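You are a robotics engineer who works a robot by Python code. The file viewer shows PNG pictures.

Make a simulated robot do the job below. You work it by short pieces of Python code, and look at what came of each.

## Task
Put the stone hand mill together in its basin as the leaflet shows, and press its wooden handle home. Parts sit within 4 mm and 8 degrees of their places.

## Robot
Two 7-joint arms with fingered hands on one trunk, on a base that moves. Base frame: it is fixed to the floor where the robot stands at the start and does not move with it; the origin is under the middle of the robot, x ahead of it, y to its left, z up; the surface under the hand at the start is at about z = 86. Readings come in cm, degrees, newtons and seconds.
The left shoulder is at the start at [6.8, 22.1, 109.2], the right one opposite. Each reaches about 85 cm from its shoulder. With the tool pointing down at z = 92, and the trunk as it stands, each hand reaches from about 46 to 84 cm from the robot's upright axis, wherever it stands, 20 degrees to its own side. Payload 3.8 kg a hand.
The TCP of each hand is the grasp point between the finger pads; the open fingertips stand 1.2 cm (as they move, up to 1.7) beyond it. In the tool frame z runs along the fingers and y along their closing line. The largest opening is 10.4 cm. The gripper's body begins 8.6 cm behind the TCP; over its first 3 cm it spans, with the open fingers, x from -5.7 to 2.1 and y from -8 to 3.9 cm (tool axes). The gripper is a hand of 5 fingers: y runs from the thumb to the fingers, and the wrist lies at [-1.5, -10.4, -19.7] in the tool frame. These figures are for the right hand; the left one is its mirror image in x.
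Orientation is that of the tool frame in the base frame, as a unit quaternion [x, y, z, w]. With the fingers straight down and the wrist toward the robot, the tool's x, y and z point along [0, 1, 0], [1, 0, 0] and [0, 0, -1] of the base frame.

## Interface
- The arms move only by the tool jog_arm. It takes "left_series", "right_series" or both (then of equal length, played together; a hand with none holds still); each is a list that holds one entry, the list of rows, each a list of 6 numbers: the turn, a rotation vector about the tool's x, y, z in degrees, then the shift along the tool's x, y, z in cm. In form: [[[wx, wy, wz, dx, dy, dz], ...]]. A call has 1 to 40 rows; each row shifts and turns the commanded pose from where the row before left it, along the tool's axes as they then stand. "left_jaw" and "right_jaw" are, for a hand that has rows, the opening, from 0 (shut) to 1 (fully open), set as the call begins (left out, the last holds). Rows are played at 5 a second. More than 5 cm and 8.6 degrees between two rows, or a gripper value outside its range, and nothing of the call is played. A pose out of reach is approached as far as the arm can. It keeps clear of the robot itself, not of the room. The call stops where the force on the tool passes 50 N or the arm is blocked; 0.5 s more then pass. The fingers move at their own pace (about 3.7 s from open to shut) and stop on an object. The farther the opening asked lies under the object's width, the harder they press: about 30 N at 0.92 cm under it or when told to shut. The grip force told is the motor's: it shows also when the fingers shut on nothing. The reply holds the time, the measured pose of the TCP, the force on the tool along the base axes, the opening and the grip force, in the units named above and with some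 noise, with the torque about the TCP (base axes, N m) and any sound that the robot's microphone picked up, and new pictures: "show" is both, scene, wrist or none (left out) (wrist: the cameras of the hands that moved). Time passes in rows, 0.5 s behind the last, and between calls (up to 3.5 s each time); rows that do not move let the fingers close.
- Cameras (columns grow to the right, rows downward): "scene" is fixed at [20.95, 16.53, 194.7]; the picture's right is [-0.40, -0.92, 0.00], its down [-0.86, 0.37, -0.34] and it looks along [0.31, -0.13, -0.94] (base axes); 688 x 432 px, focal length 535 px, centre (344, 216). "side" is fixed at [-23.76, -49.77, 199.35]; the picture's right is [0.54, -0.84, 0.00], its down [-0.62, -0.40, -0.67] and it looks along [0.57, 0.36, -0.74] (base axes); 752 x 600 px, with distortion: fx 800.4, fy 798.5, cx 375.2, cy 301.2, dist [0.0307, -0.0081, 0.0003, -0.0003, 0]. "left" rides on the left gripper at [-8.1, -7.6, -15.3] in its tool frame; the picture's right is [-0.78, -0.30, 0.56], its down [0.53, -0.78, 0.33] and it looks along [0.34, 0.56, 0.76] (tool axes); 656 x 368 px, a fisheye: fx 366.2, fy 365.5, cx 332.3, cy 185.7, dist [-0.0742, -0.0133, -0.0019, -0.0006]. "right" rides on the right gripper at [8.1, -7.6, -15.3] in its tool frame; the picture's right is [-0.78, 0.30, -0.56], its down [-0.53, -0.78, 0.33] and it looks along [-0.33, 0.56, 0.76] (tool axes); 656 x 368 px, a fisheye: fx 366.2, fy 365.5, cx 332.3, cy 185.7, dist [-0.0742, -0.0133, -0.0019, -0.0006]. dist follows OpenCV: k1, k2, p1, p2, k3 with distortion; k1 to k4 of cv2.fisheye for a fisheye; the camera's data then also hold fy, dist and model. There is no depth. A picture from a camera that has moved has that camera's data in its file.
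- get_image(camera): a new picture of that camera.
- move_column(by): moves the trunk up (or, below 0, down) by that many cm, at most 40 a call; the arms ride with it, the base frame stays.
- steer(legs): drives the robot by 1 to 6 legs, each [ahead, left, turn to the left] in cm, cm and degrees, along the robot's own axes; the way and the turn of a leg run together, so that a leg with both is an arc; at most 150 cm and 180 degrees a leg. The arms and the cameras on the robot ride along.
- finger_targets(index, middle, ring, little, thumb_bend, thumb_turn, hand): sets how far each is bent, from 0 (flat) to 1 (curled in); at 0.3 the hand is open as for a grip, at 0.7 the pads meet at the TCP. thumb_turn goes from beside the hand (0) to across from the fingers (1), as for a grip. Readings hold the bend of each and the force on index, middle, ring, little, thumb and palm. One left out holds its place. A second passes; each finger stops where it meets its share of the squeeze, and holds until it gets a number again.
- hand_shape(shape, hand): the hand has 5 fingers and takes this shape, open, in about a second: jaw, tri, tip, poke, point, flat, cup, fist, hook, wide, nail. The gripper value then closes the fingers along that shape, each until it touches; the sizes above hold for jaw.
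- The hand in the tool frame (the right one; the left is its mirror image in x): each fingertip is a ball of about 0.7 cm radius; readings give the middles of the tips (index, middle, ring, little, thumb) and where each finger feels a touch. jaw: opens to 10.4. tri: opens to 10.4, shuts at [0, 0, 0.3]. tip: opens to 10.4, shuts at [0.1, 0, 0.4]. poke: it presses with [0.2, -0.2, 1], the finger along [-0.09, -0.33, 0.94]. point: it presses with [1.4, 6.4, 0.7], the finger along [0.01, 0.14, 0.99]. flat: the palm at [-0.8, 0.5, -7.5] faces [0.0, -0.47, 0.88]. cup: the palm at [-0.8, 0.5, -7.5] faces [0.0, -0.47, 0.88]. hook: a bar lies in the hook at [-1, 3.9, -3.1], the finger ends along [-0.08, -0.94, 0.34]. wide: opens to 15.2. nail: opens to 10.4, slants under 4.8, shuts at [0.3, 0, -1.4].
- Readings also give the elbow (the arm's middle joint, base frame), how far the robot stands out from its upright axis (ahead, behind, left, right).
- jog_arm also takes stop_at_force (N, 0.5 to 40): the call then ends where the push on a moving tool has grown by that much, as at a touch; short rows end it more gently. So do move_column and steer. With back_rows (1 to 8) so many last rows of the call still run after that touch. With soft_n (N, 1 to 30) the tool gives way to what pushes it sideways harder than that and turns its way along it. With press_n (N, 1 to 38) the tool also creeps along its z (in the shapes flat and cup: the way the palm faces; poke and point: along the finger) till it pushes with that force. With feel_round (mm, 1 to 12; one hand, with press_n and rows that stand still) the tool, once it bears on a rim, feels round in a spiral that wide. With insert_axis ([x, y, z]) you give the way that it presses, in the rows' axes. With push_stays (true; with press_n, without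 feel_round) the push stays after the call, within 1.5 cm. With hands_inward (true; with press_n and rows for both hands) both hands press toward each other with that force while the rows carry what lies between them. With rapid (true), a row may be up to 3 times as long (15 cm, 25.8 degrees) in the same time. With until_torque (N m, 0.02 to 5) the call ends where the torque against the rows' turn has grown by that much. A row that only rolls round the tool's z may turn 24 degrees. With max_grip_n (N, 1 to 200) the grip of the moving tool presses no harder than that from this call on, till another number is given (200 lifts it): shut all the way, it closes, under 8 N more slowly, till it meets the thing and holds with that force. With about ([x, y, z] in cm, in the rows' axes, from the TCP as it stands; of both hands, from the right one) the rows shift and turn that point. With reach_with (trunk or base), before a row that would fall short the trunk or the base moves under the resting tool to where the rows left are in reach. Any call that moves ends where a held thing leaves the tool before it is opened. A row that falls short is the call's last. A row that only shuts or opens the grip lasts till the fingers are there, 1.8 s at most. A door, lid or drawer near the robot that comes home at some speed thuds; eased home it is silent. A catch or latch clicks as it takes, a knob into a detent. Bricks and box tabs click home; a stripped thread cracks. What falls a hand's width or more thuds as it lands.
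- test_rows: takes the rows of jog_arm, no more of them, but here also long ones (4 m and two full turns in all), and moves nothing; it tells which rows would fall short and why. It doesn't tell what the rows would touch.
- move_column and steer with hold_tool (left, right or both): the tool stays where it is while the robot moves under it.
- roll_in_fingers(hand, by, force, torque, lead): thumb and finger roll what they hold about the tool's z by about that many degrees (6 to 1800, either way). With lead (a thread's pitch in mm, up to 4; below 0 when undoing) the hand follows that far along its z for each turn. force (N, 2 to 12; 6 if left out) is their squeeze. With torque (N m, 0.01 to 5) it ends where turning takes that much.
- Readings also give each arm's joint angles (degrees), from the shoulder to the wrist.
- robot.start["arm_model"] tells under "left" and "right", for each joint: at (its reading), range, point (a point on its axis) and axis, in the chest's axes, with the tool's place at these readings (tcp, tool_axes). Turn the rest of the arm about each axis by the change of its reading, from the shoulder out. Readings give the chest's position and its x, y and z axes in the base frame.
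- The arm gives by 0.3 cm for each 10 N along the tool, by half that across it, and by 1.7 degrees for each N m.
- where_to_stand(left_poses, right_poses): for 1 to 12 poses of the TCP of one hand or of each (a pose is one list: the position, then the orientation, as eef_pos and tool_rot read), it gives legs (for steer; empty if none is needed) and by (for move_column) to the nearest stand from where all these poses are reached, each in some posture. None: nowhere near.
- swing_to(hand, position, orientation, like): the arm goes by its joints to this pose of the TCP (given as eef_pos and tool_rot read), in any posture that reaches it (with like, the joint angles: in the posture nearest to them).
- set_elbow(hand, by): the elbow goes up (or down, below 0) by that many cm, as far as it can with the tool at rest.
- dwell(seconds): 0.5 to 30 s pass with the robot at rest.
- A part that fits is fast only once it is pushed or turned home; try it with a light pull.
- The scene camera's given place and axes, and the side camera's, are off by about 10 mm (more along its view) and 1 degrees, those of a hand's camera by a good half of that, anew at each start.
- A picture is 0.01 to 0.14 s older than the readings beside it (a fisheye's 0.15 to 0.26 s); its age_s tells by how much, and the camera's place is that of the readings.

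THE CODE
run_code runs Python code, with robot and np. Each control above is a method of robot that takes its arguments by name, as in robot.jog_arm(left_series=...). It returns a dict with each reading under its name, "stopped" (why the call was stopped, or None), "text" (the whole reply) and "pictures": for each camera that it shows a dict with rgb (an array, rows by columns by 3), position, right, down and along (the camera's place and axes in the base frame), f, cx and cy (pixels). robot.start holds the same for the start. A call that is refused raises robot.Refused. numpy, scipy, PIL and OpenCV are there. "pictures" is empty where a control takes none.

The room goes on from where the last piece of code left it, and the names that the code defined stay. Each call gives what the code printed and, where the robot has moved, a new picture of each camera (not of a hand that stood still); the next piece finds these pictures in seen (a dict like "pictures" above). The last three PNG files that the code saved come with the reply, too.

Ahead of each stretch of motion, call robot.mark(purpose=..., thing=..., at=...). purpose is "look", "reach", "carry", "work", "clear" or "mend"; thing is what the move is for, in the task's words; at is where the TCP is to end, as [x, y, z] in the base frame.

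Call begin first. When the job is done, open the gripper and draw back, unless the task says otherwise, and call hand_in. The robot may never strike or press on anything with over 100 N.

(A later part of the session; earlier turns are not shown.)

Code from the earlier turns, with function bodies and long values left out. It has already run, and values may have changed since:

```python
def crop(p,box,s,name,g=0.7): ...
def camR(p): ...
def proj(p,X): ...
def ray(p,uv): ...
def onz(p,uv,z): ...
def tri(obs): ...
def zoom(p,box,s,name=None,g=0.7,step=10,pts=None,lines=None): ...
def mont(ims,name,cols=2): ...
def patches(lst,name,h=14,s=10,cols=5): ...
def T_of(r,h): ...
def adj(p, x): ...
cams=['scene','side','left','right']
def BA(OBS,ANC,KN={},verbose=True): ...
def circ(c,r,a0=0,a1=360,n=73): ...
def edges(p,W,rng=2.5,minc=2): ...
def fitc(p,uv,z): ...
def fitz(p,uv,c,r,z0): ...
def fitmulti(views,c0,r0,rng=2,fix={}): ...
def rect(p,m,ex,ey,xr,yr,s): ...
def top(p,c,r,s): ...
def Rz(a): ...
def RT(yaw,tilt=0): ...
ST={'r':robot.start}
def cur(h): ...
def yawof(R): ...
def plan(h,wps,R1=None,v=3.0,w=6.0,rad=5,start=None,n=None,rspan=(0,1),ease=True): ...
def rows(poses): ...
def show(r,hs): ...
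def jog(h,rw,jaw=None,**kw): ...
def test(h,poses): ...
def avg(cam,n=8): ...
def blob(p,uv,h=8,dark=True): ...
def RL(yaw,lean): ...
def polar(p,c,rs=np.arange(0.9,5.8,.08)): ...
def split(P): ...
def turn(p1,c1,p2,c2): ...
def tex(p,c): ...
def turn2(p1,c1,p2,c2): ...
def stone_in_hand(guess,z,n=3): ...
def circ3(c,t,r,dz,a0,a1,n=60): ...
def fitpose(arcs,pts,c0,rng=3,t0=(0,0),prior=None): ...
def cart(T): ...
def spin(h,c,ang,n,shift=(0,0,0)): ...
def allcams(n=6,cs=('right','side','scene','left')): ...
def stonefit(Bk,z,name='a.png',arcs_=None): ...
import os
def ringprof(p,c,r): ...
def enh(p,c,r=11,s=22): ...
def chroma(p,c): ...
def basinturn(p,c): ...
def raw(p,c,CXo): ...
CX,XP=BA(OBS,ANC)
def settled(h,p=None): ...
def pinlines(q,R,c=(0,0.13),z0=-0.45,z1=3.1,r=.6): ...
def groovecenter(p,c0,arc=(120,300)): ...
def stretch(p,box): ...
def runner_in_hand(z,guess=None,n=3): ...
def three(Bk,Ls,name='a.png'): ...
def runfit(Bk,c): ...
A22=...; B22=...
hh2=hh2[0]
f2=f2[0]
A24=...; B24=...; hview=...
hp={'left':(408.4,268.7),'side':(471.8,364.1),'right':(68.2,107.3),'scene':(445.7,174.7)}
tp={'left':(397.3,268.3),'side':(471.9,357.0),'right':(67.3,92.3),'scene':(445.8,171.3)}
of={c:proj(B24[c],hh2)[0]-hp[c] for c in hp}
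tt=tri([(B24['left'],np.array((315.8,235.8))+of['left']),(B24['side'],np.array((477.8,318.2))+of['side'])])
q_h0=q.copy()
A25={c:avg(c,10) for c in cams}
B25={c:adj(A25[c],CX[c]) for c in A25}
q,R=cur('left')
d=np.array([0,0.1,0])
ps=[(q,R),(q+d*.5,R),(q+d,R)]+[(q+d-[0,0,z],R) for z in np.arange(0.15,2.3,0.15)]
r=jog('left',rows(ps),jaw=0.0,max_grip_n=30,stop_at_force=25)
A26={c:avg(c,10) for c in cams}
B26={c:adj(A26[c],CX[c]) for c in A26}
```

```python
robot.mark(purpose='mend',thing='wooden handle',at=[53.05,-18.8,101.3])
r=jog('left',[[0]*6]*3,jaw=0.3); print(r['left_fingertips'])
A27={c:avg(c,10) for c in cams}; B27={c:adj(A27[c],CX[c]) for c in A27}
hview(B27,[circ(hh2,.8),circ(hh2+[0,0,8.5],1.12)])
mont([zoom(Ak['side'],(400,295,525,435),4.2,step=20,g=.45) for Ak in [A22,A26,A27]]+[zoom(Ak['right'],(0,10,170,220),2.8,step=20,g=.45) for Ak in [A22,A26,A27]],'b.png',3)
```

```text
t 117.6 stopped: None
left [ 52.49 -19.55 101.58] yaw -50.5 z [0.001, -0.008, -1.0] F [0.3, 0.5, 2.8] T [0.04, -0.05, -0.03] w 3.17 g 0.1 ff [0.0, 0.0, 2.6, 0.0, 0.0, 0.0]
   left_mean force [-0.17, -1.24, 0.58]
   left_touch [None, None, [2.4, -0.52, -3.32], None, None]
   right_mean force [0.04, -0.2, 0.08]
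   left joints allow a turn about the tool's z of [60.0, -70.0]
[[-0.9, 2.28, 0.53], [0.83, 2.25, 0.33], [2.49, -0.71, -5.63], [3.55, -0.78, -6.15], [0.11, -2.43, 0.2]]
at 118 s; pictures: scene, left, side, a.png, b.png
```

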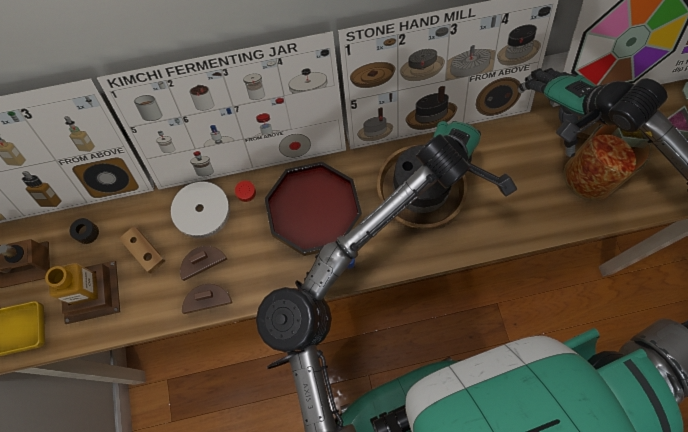

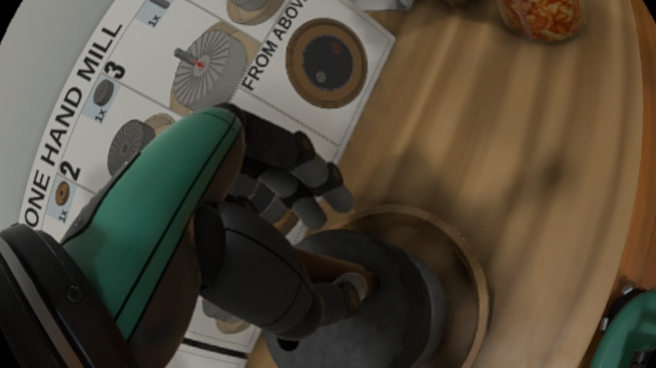

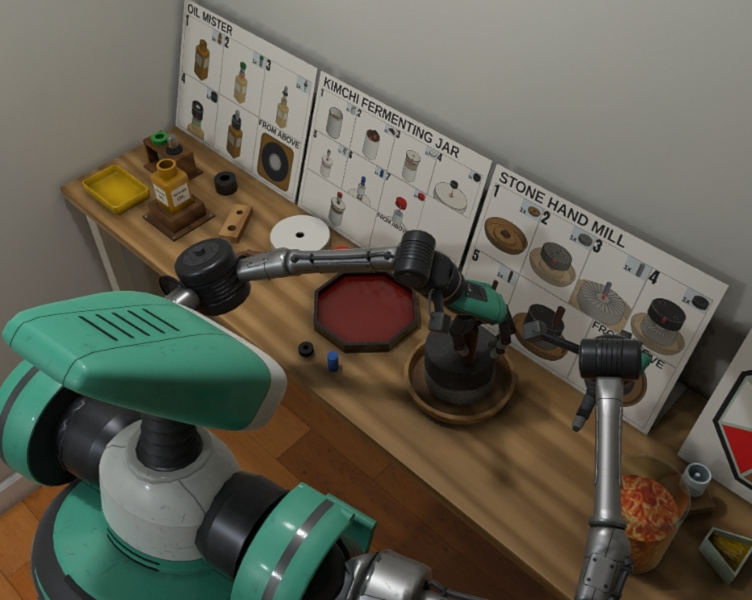

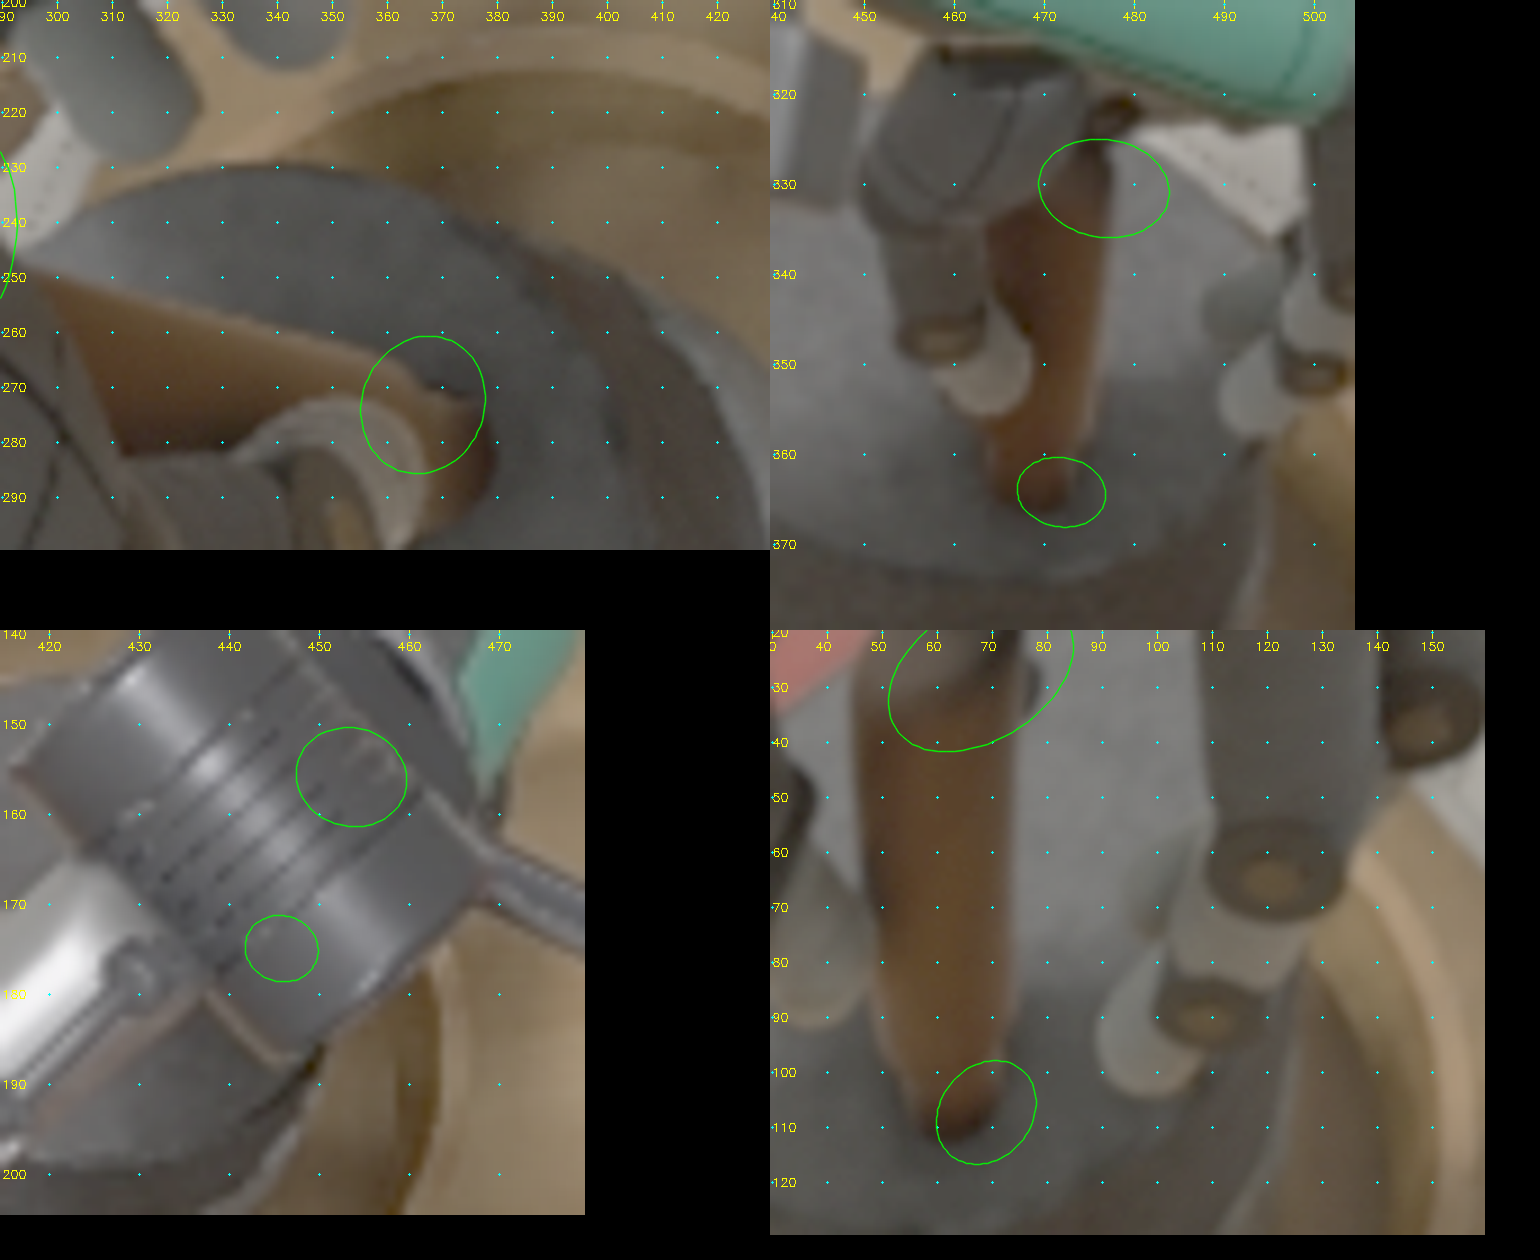

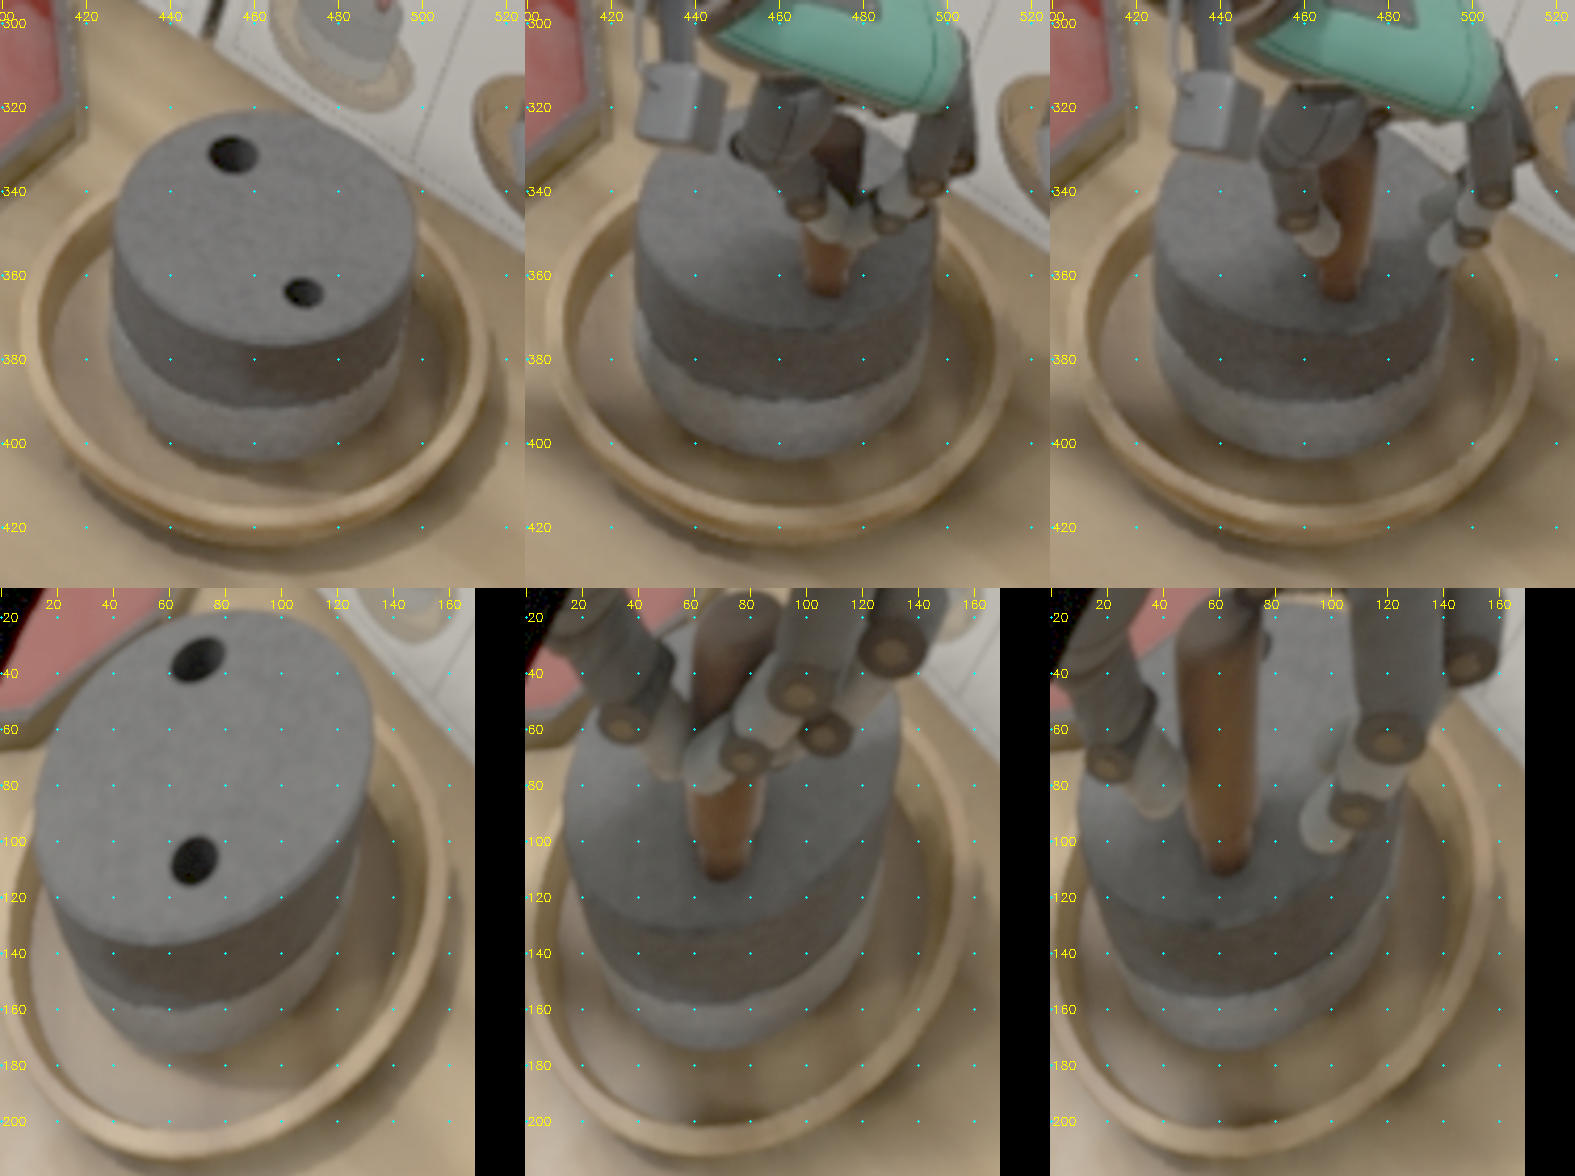

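```python
q,R=cur('left')
robot.mark(purpose='mend',thing='wooden handle',at=(q+[0,0,6.5]).tolist())
ps=plan('left',[q+[0,0,6.5]],v=1.6)
r=jog('left',rows(ps),jaw=0.4); print(r['left_fingertips'])
A28={c:avg(c,10) for c in cams}; B28={c:adj(A28[c],CX[c]) for c in A28}
def hview(Bk,Ls,name='a.png'):
    f=lambda c:[proj(Bk[c],L) for L in Ls]
    mont([zoom(Bk['left'],(300,215,440,315),5.5,step=10,g=.45,lines=f('left')),zoom(Bk['side'],(440,310,505,380),9,g=.45,lines=f('side')),zoom(Bk['scene'],(415,140,480,205),9,g=.45,lines=f('scene')),zoom(Bk['right'],(20,0,150,130),4.8,g=.45,lines=f('right'))],name)
hview(B28,[]); os.remove('b.png')
```

```text
t 119.5 stopped: None
left [ 53.09 -18.9  107.76] yaw -49.9 z [-0.007, -0.005, -1.0] F [-0.6, 0.0, 0.0] T [0.0, 0.0, -0.08] w 3.97 g 0.1 ff [0.1, 0.0, 0.0, 0.0, 0.0, 0.0]
   left joints allow a turn about the tool's z of [50.0, -70.0]
[[-0.87, 2.77, 0.41], [0.87, 2.74, 0.4], [2.49, -0.79, -5.5], [3.55, -0.78, -6.15], [0.01, -2.85, 0.31]]
at 120 s; pictures: scene, left, side, a.png
```

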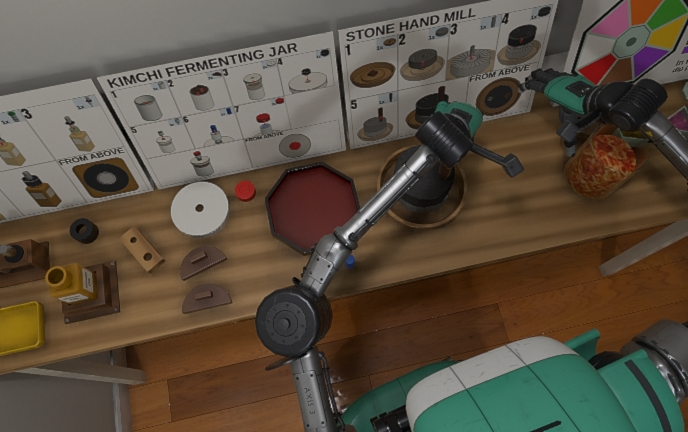

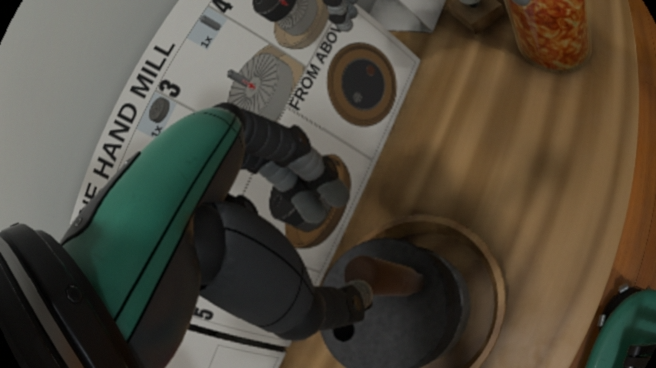

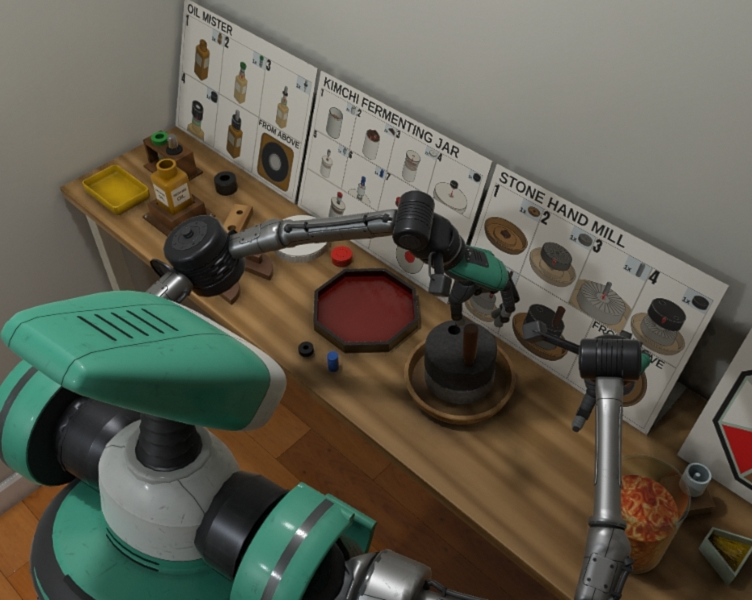

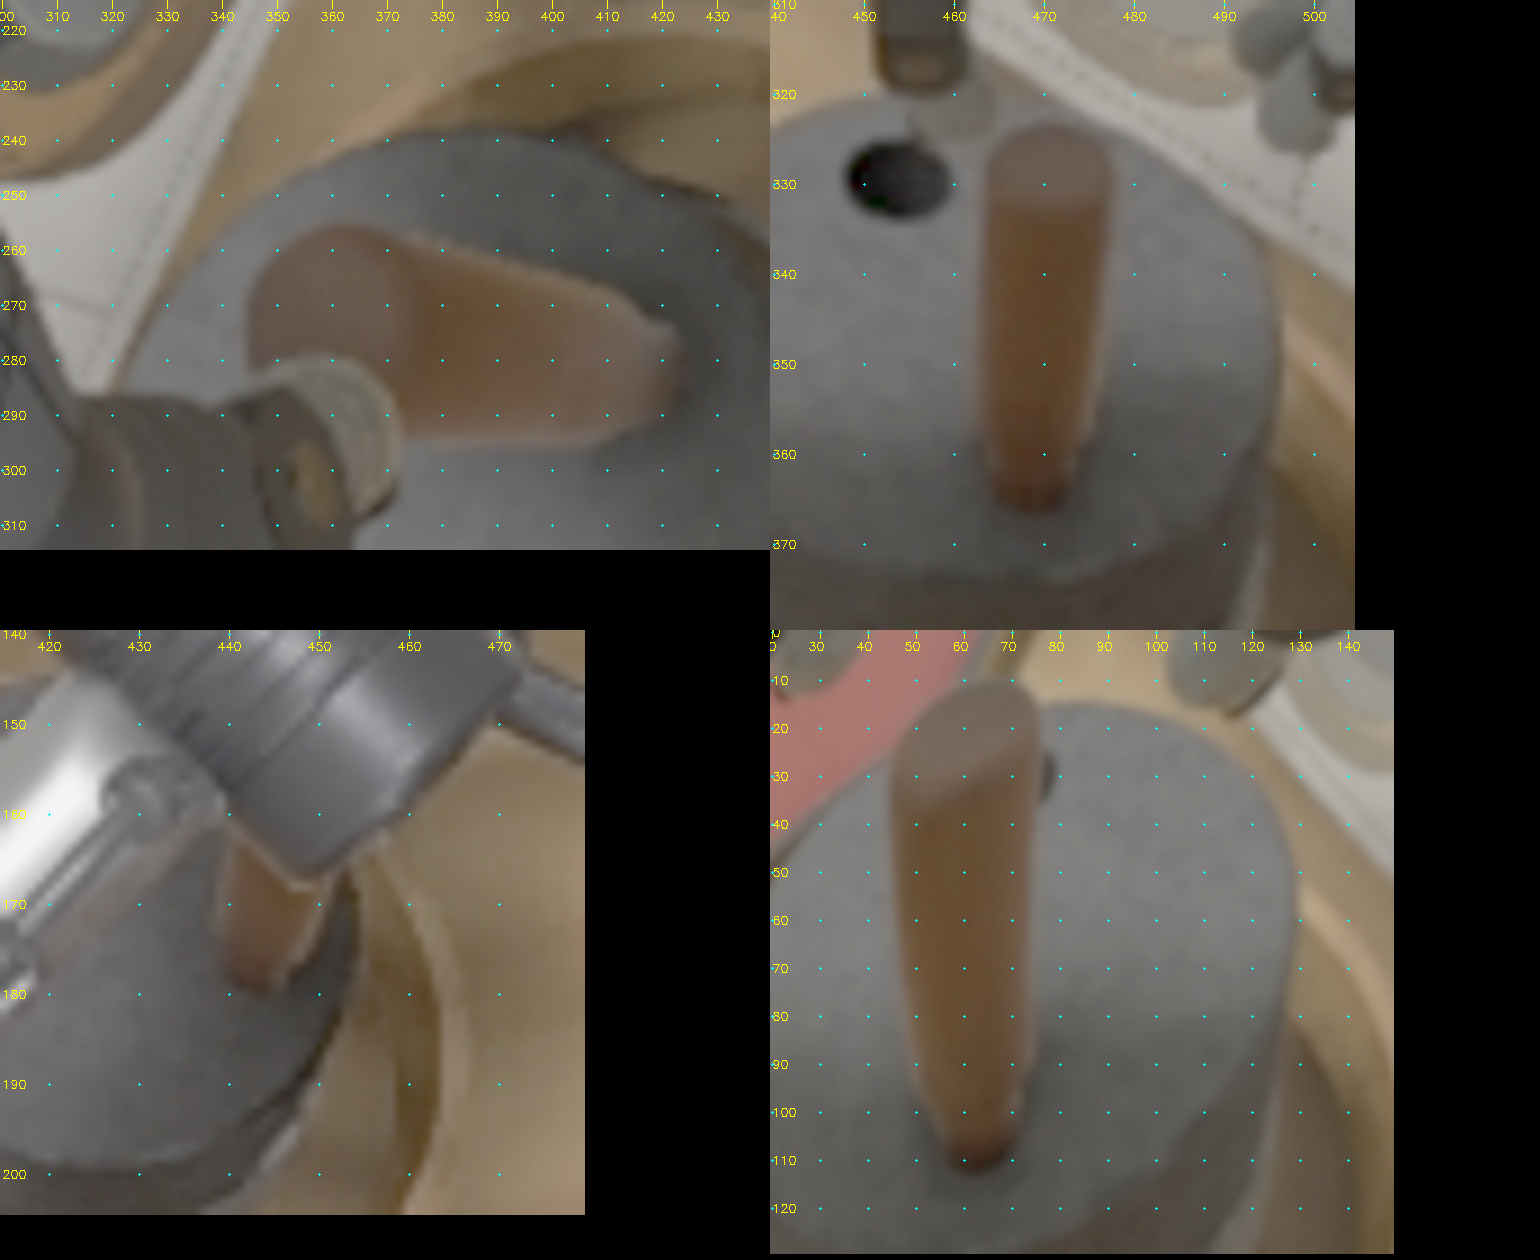

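```python
ht2=tri([(B28['left'],(360.2,273)),(B28['side'],(470.5,328.6)),(B28['right'],(60.5,24.5))]); print('top',ht2)
hb2=tri([(B28['left'],(413.8,281.5)),(B28['side'],(468.3,363.2)),(B28['right'],(63,104)),(B28['scene'],(443.5,176))]); print('base',hb2)
def millfit(Bk):
    x,e=fitpose([(Bk['side'],5.95,0,(20,330)),(Bk['side'],6,-4.4,(125,270)),(Bk['scene'],5.95,0,(165,230)),(Bk['scene'],6,-4.4,(150,210)),(Bk['scene'],5.95,0,(0,100))],[],[55.7,-15.5,96.1]); print('runner',x[:3],np.degrees(x[3:]),e)
    y,e=fitpose([(Bk['side'],6,-3.35,(130,270)),(Bk['scene'],6,-3.35,(150,210)),(Bk['scene'],6,-3.35,(70,100))],[],[55.6,-15.7,91.62],prior=lambda x:np.r_[x[3:]*100,(x[2]-91.62)*20]); print('bed',y[:3],e)
    z,e=fitpose([(Bk['side'],9.53,0,(60,130)),(Bk['side'],9.53,0,(-80,-30)),(Bk['scene'],9.53,0,(0,100)),(Bk['scene'],9.53,0,(200,240))],[],[55.6,-15.7,89.1],prior=lambda x:np.r_[x[3:]*100,(x[2]-89.1)*20]); print('basin',z[:3],e)
    return x,y,z
millfit(B22); x,y,z=millfit(B28)
uf=blob(B28['side'],(453.5,329.5),8); print(onz(B28['side'],uf,96.3),f2)
Ls=[circ3(x[:3],x[3:],5.95,0,0,360),circ3(x[:3],x[3:],6,-4.4,0,360),circ(y[:3]-[0,0,3.35],6),circ(z[:3],9.53)]
mont([zoom(A22['side'],(400,305,525,435),6,step=20,g=.45),zoom(A28['side'],(400,305,525,435),6,step=20,g=.45),zoom(A22['right'],(0,0,170,220),3.5,step=20,g=.45),zoom(A28['right'],(0,0,170,220),3.5,step=20,g=.45)],'a.png')
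mont([zoom(A24['left'],(300,195,520,368),3.5,step=20,g=.45),zoom(A28['left'],(300,195,520,368),3.5,step=20,g=.45),zoom(A22['scene'],(372,135,472,232),7,step=20,g=.45),zoom(A28['scene'],(372,135,472,232),7,step=20,g=.45)],'b.png')
```

```text
top (array([ 53.08, -17.76, 104.43]), [array([-2.5,  0.2]), array([0.4, 0.9]), array([-1.1, -0.2])])
base (array([ 52.91, -18.18,  96.38]), [array([-1.5,  0.3]), array([0.2, 0. ]), array([0.1, 0.1]), array([0.3, 0.5])])
runner [ 55.53 -15.73  96.12] [-1.33 -1.04] 0.01896211066695197
bed [ 55.58 -15.77  91.62] 0.021326504422455095
basin [ 55.57 -15.73  89.1 ] 0.017191400737379237
runner [ 55.6  -15.32  96.22] [-0.67 -0.64] 0.033700468205545064
bed [ 55.63 -15.51  91.62] 0.027275085630219742
basin [ 55.58 -15.65  89.1 ] 0.020096207271710576
[ 58.03 -12.6   96.3 ] [ 57.77 -12.99  96.29]
at 120 s; pictures: a.png, b.png
```

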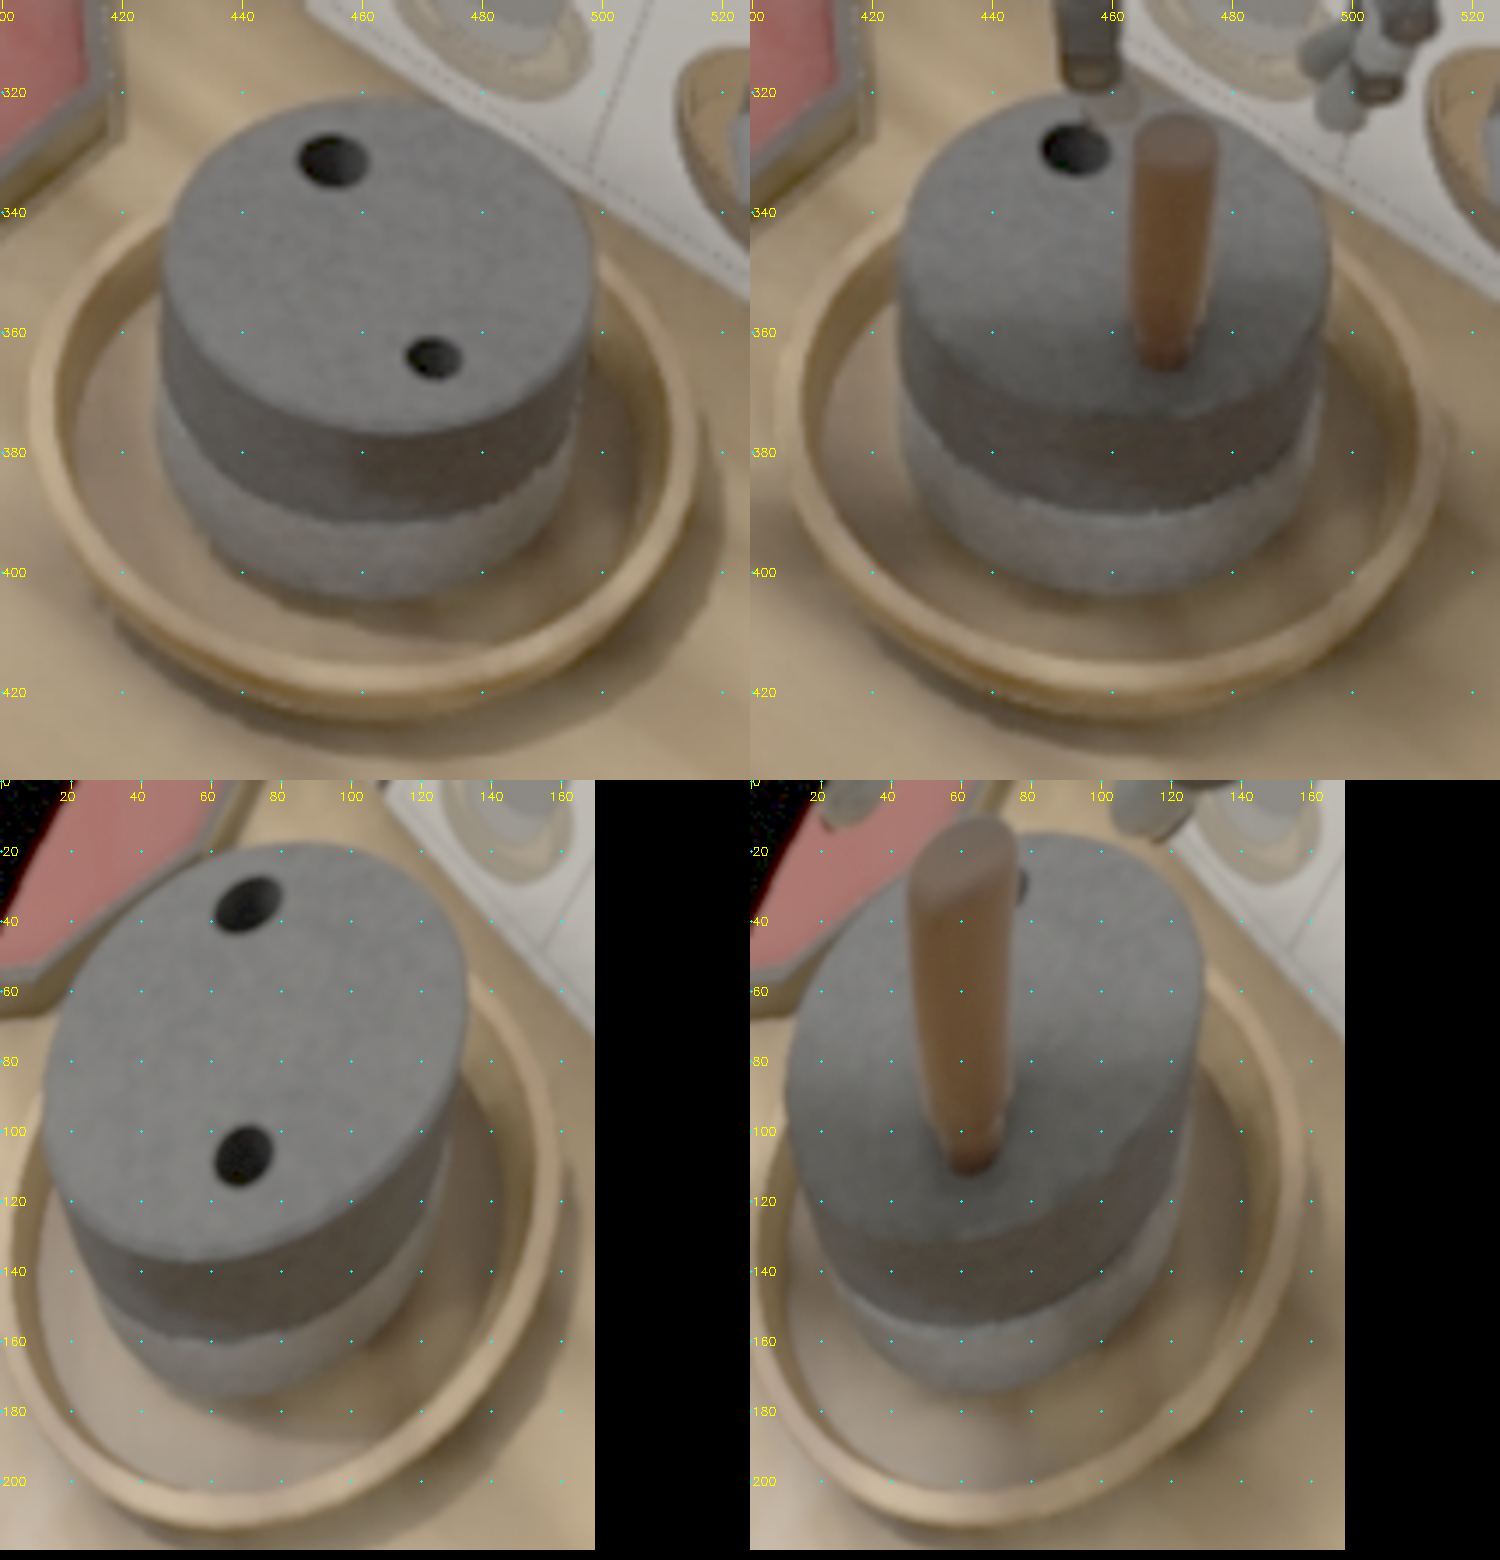

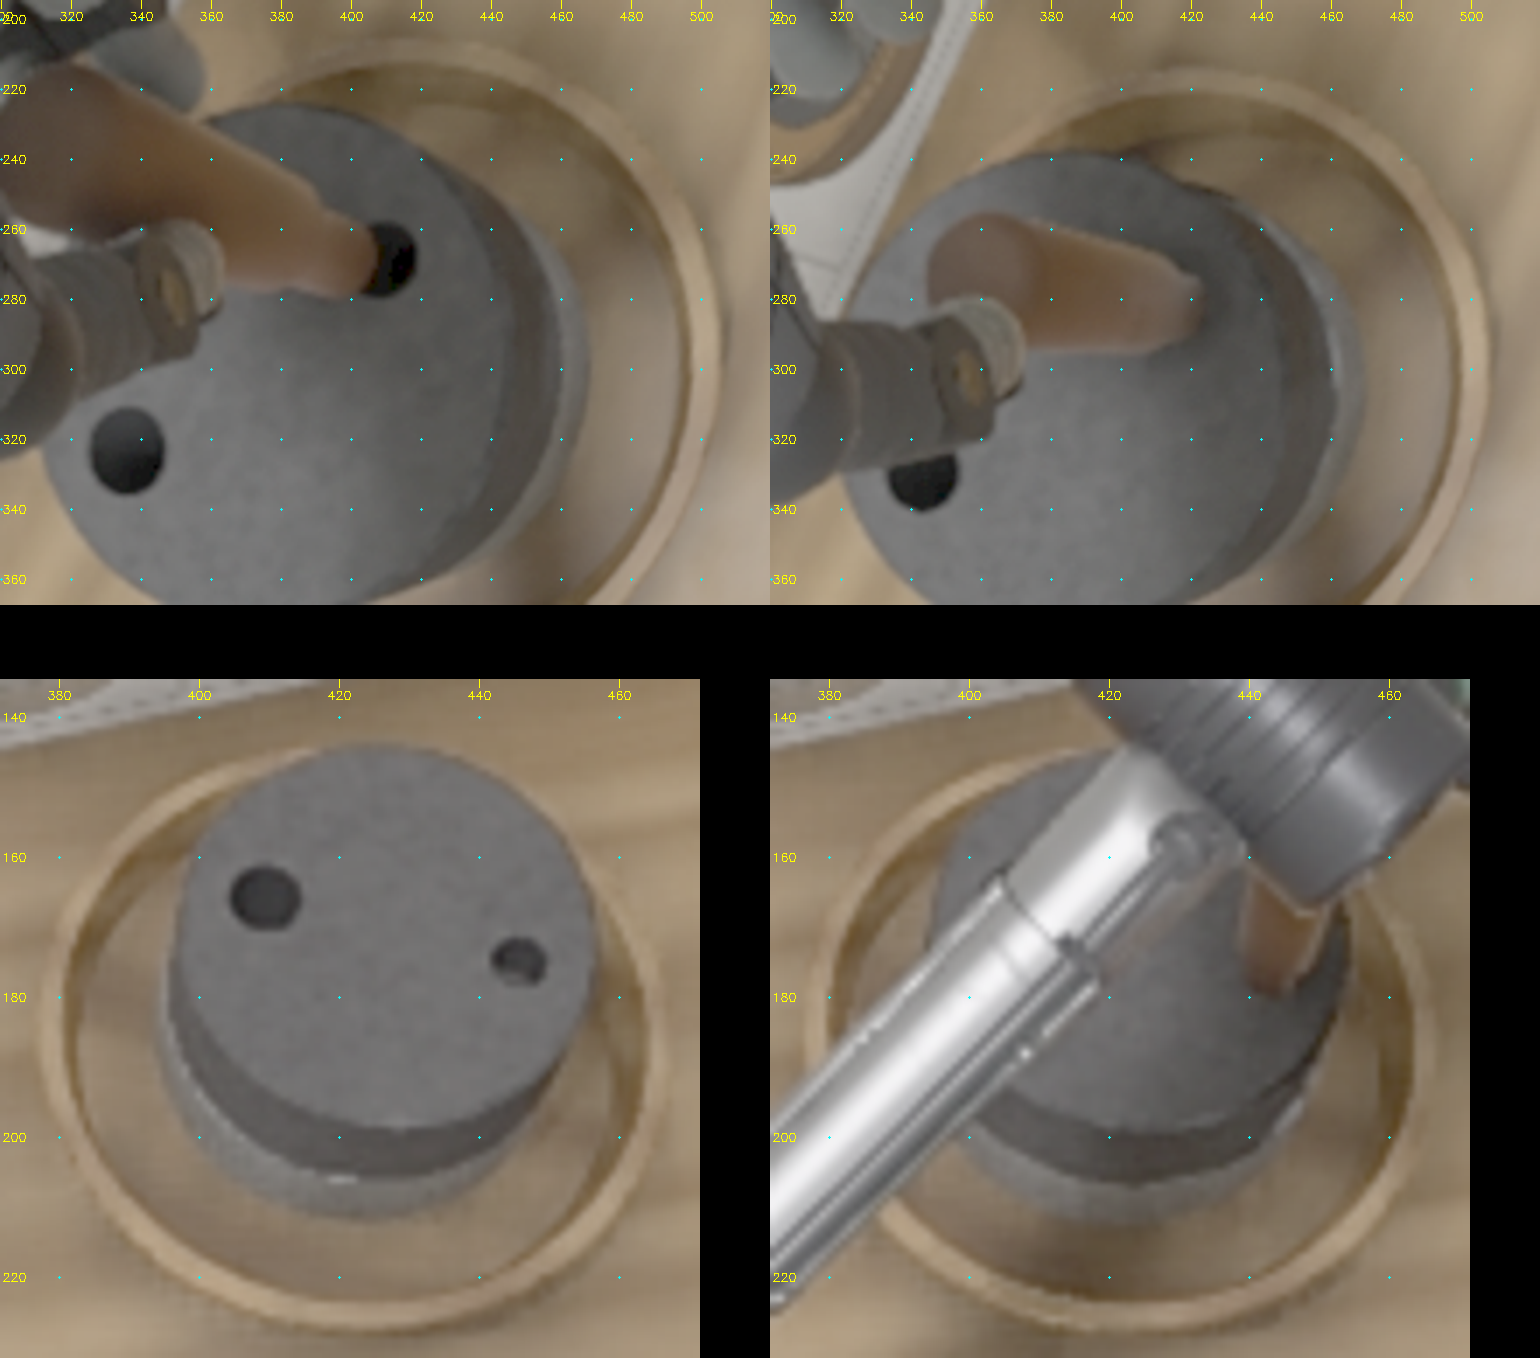

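```python
Rf=RT(-50,-28.1); palm=np.array([0.8,0.5,-7.5]); print(Rf@[0,-.47,.88])
ptgt=np.array([53.08,-17.85,106.3])
q,R=cur('left')
pp=plan('left',[ptgt],Rf,v=1.6,w=5,start=(q+R@palm,R),rspan=(0,0.8)); ps=[(a-b@palm,b) for a,b in pp]
tt=test('left',ps+[(ps[-1][0]-[0,0,4],Rf)]); print(tt.split('\n')[0])
if tt.startswith('every'):
    robot.mark(purpose='reach',thing='wooden handle',at=(ps[-1][0]-[0,0,1.8]).tolist())
    r=robot.hand_shape(shape='flat',hand='left'); ST['r']=r; tp_=np.array(r['left_fingertips']); print(tp_); rel=(tp_-palm)@Rf.T; print(rel)
    if rel[:,2].min()>-5:
        r=jog('left',rows(ps))
        A29={c:avg(c,6) for c in cams}; B29={c:adj(A29[c],CX[c]) for c in A29}
        q,R=cur('left'); print('palm',q+R@palm)
```

```text
[-0.  0. -1.]
every row is in reach
[[-1.13  9.09 -1.91]
 [ 1.04 10.35 -1.58]
 [ 3.13  9.36 -1.95]
 [ 5.58  6.97 -3.02]
 [-4.63  5.32 -4.64]]
[[ 5.08 -9.06 -0.89]
 [ 7.56 -8.64 -0.58]
 [ 8.49 -6.49 -0.72]
 [ 8.69 -2.92 -0.9 ]
 [-0.56 -7.78 -0.25]]
t 122.8 stopped: None
left [ 54.49 -20.69  99.41] yaw -49.9 z [0.309, -0.352, -0.884] F [0.8, -0.1, 0.3] T [0.03, 0.01, 0.0] w 9.59 g 0.1 ff [0.0, 0.1, 0.0, 0.0, 0.1, 0.0]
   left joints allow a turn about the tool's z of [20.0, -110.0]
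palm [ 53.07 -17.87 106.28]
at 123 s; pictures: scene, left, side
```

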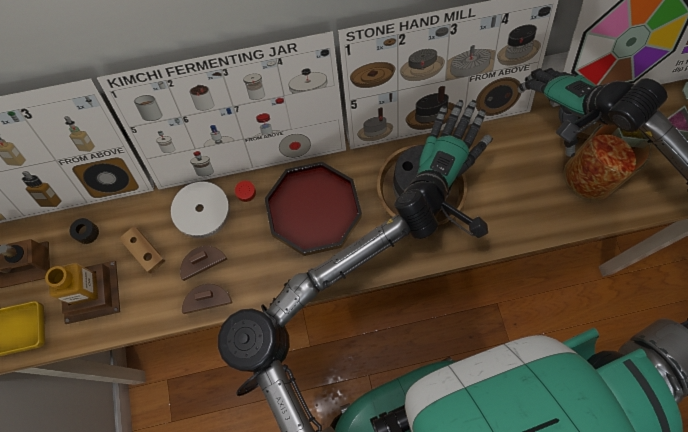

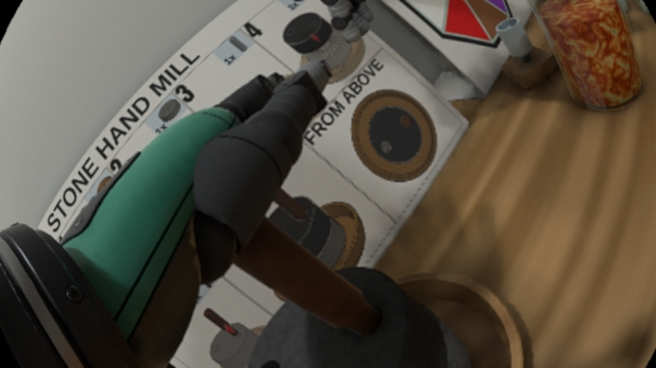

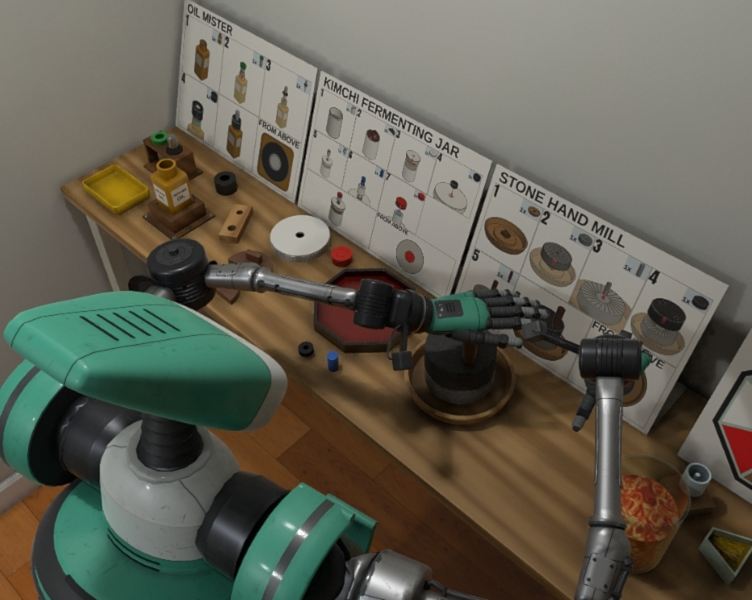

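```python
q,R=cur('left')
robot.mark(purpose='work',thing='wooden handle',at=(q-[0,0,2.6]).tolist())
ps=[(q-[0,0,z],R) for z in np.arange(0,2.9,0.3)]
r=jog('left',rows(ps),stop_at_force=4); q,R=cur('left'); print('palm',q+R@palm)
```

```text
t 125.0 stopped: stopped in row 9 (left hand): the force on the tool changed by as much as was asked; the commanded pose now lies on the row's line, as far along as the tool got
left [ 54.39 -20.79  97.61] yaw -50.0 z [0.305, -0.354, -0.884] F [0.2, -0.4, 2.2] T [0.05, -0.02, 0.01] w 9.59 g 0.0 ff [0.1, 0.0, 0.0, 0.0, 0.0, 2.0]
   left joints allow a turn about the tool's z of [20.0, -120.0]
   stopped in row 9 (left hand) the force on the tool changed by as much as was asked; the commanded pose now lies on the row's line, as far along as the tool got
palm [ 53.   -17.96 104.48]
at 125 s; pictures: scene, left, side
```

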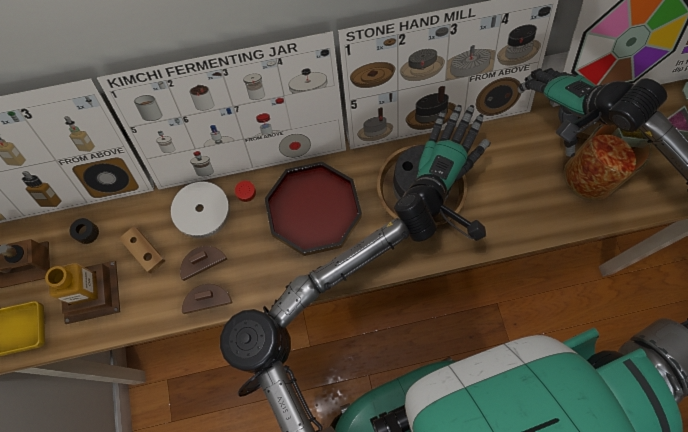

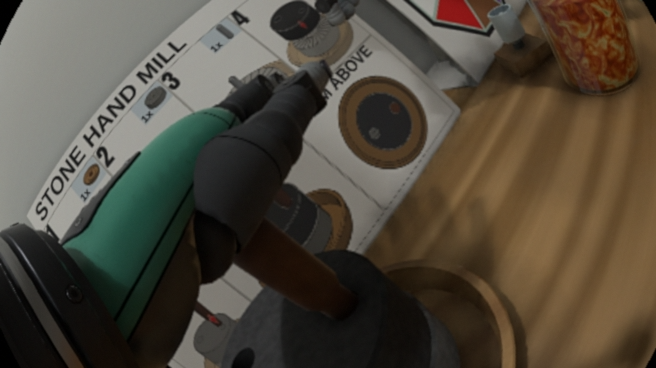

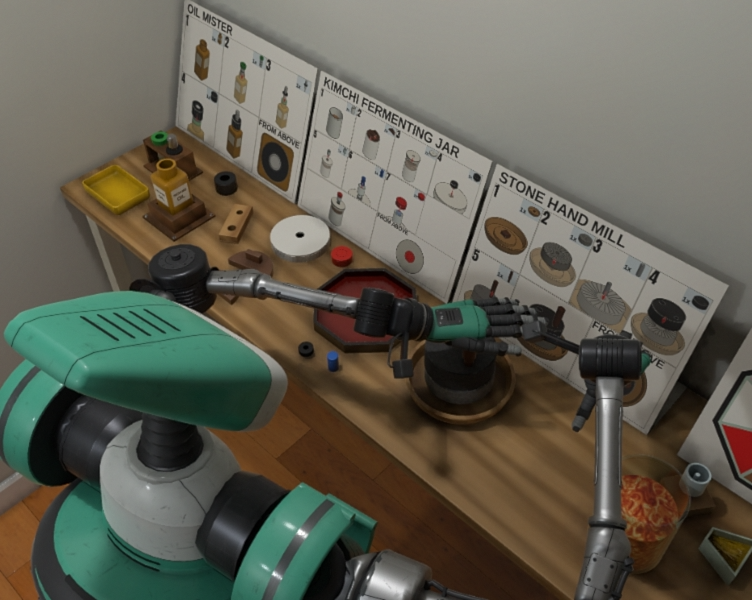

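```python
A30={c:avg(c,8) for c in ['left','side','right']}
q,R=cur('left'); d=np.array([-0.1,-0.38,0])
ps=[(q+d*min(1,i/3),R) for i in range(11)]
r=jog('left',rows(ps),press_n=25); q,R=cur('left'); print('palm',q+R@palm)
print([l for l in r['text'].split('\n') if not l.startswith(('left','right'))])
A31={c:avg(c,8) for c in ['left','side','right']}
def cmpv(As,name='a.png'):
    mont([zoom(Ak['left'],(230,200,470,368),3,step=20,g=.42) for Ak in As]+[zoom(Ak['right'],(0,50,170,200),3.4,step=20,g=.45) for Ak in As]+[zoom(Ak['side'],(415,330,515,410),6.3,step=20,g=.42) for Ak in As],name,len(As))
cmpv([A30,A31])
```

```text
t 127.5 stopped: None
left [ 54.08 -21.11  96.45] yaw -50.6 z [0.308, -0.351, -0.884] F [0.2, -1.9, 25.3] T [0.73, 0.29, 0.01] w 9.59 g 0.1 ff [0.0, 0.0, 0.1, 0.0, 0.0, 24.8]
   left_mean force [0.57, -1.86, 20.32]
   right_mean force [-0.14, 0.14, -0.22]
   left joints allow a turn about the tool's z of [20.0, -110.0]
   heard snap
palm [ 52.66 -18.31 103.33]
['clock: 127.5', 'trunk travel left (down, up): [-17.6, 28.1]', 'robot x, y, heading: [0.33, -0.1, -0.3]', 'stands out: [62.5, 31.9, 31.7, 56.8]', 'chest position: [2.76, 0.01, 110.14]', 'chest axes: [[0.9792, -0.0001, -0.2031], [0.0, 1.0, -0.0003], [0.2031, 0.0003, 0.9792]]', 'heard: snap']
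at 127 s; pictures: scene, left, side, a.png
```

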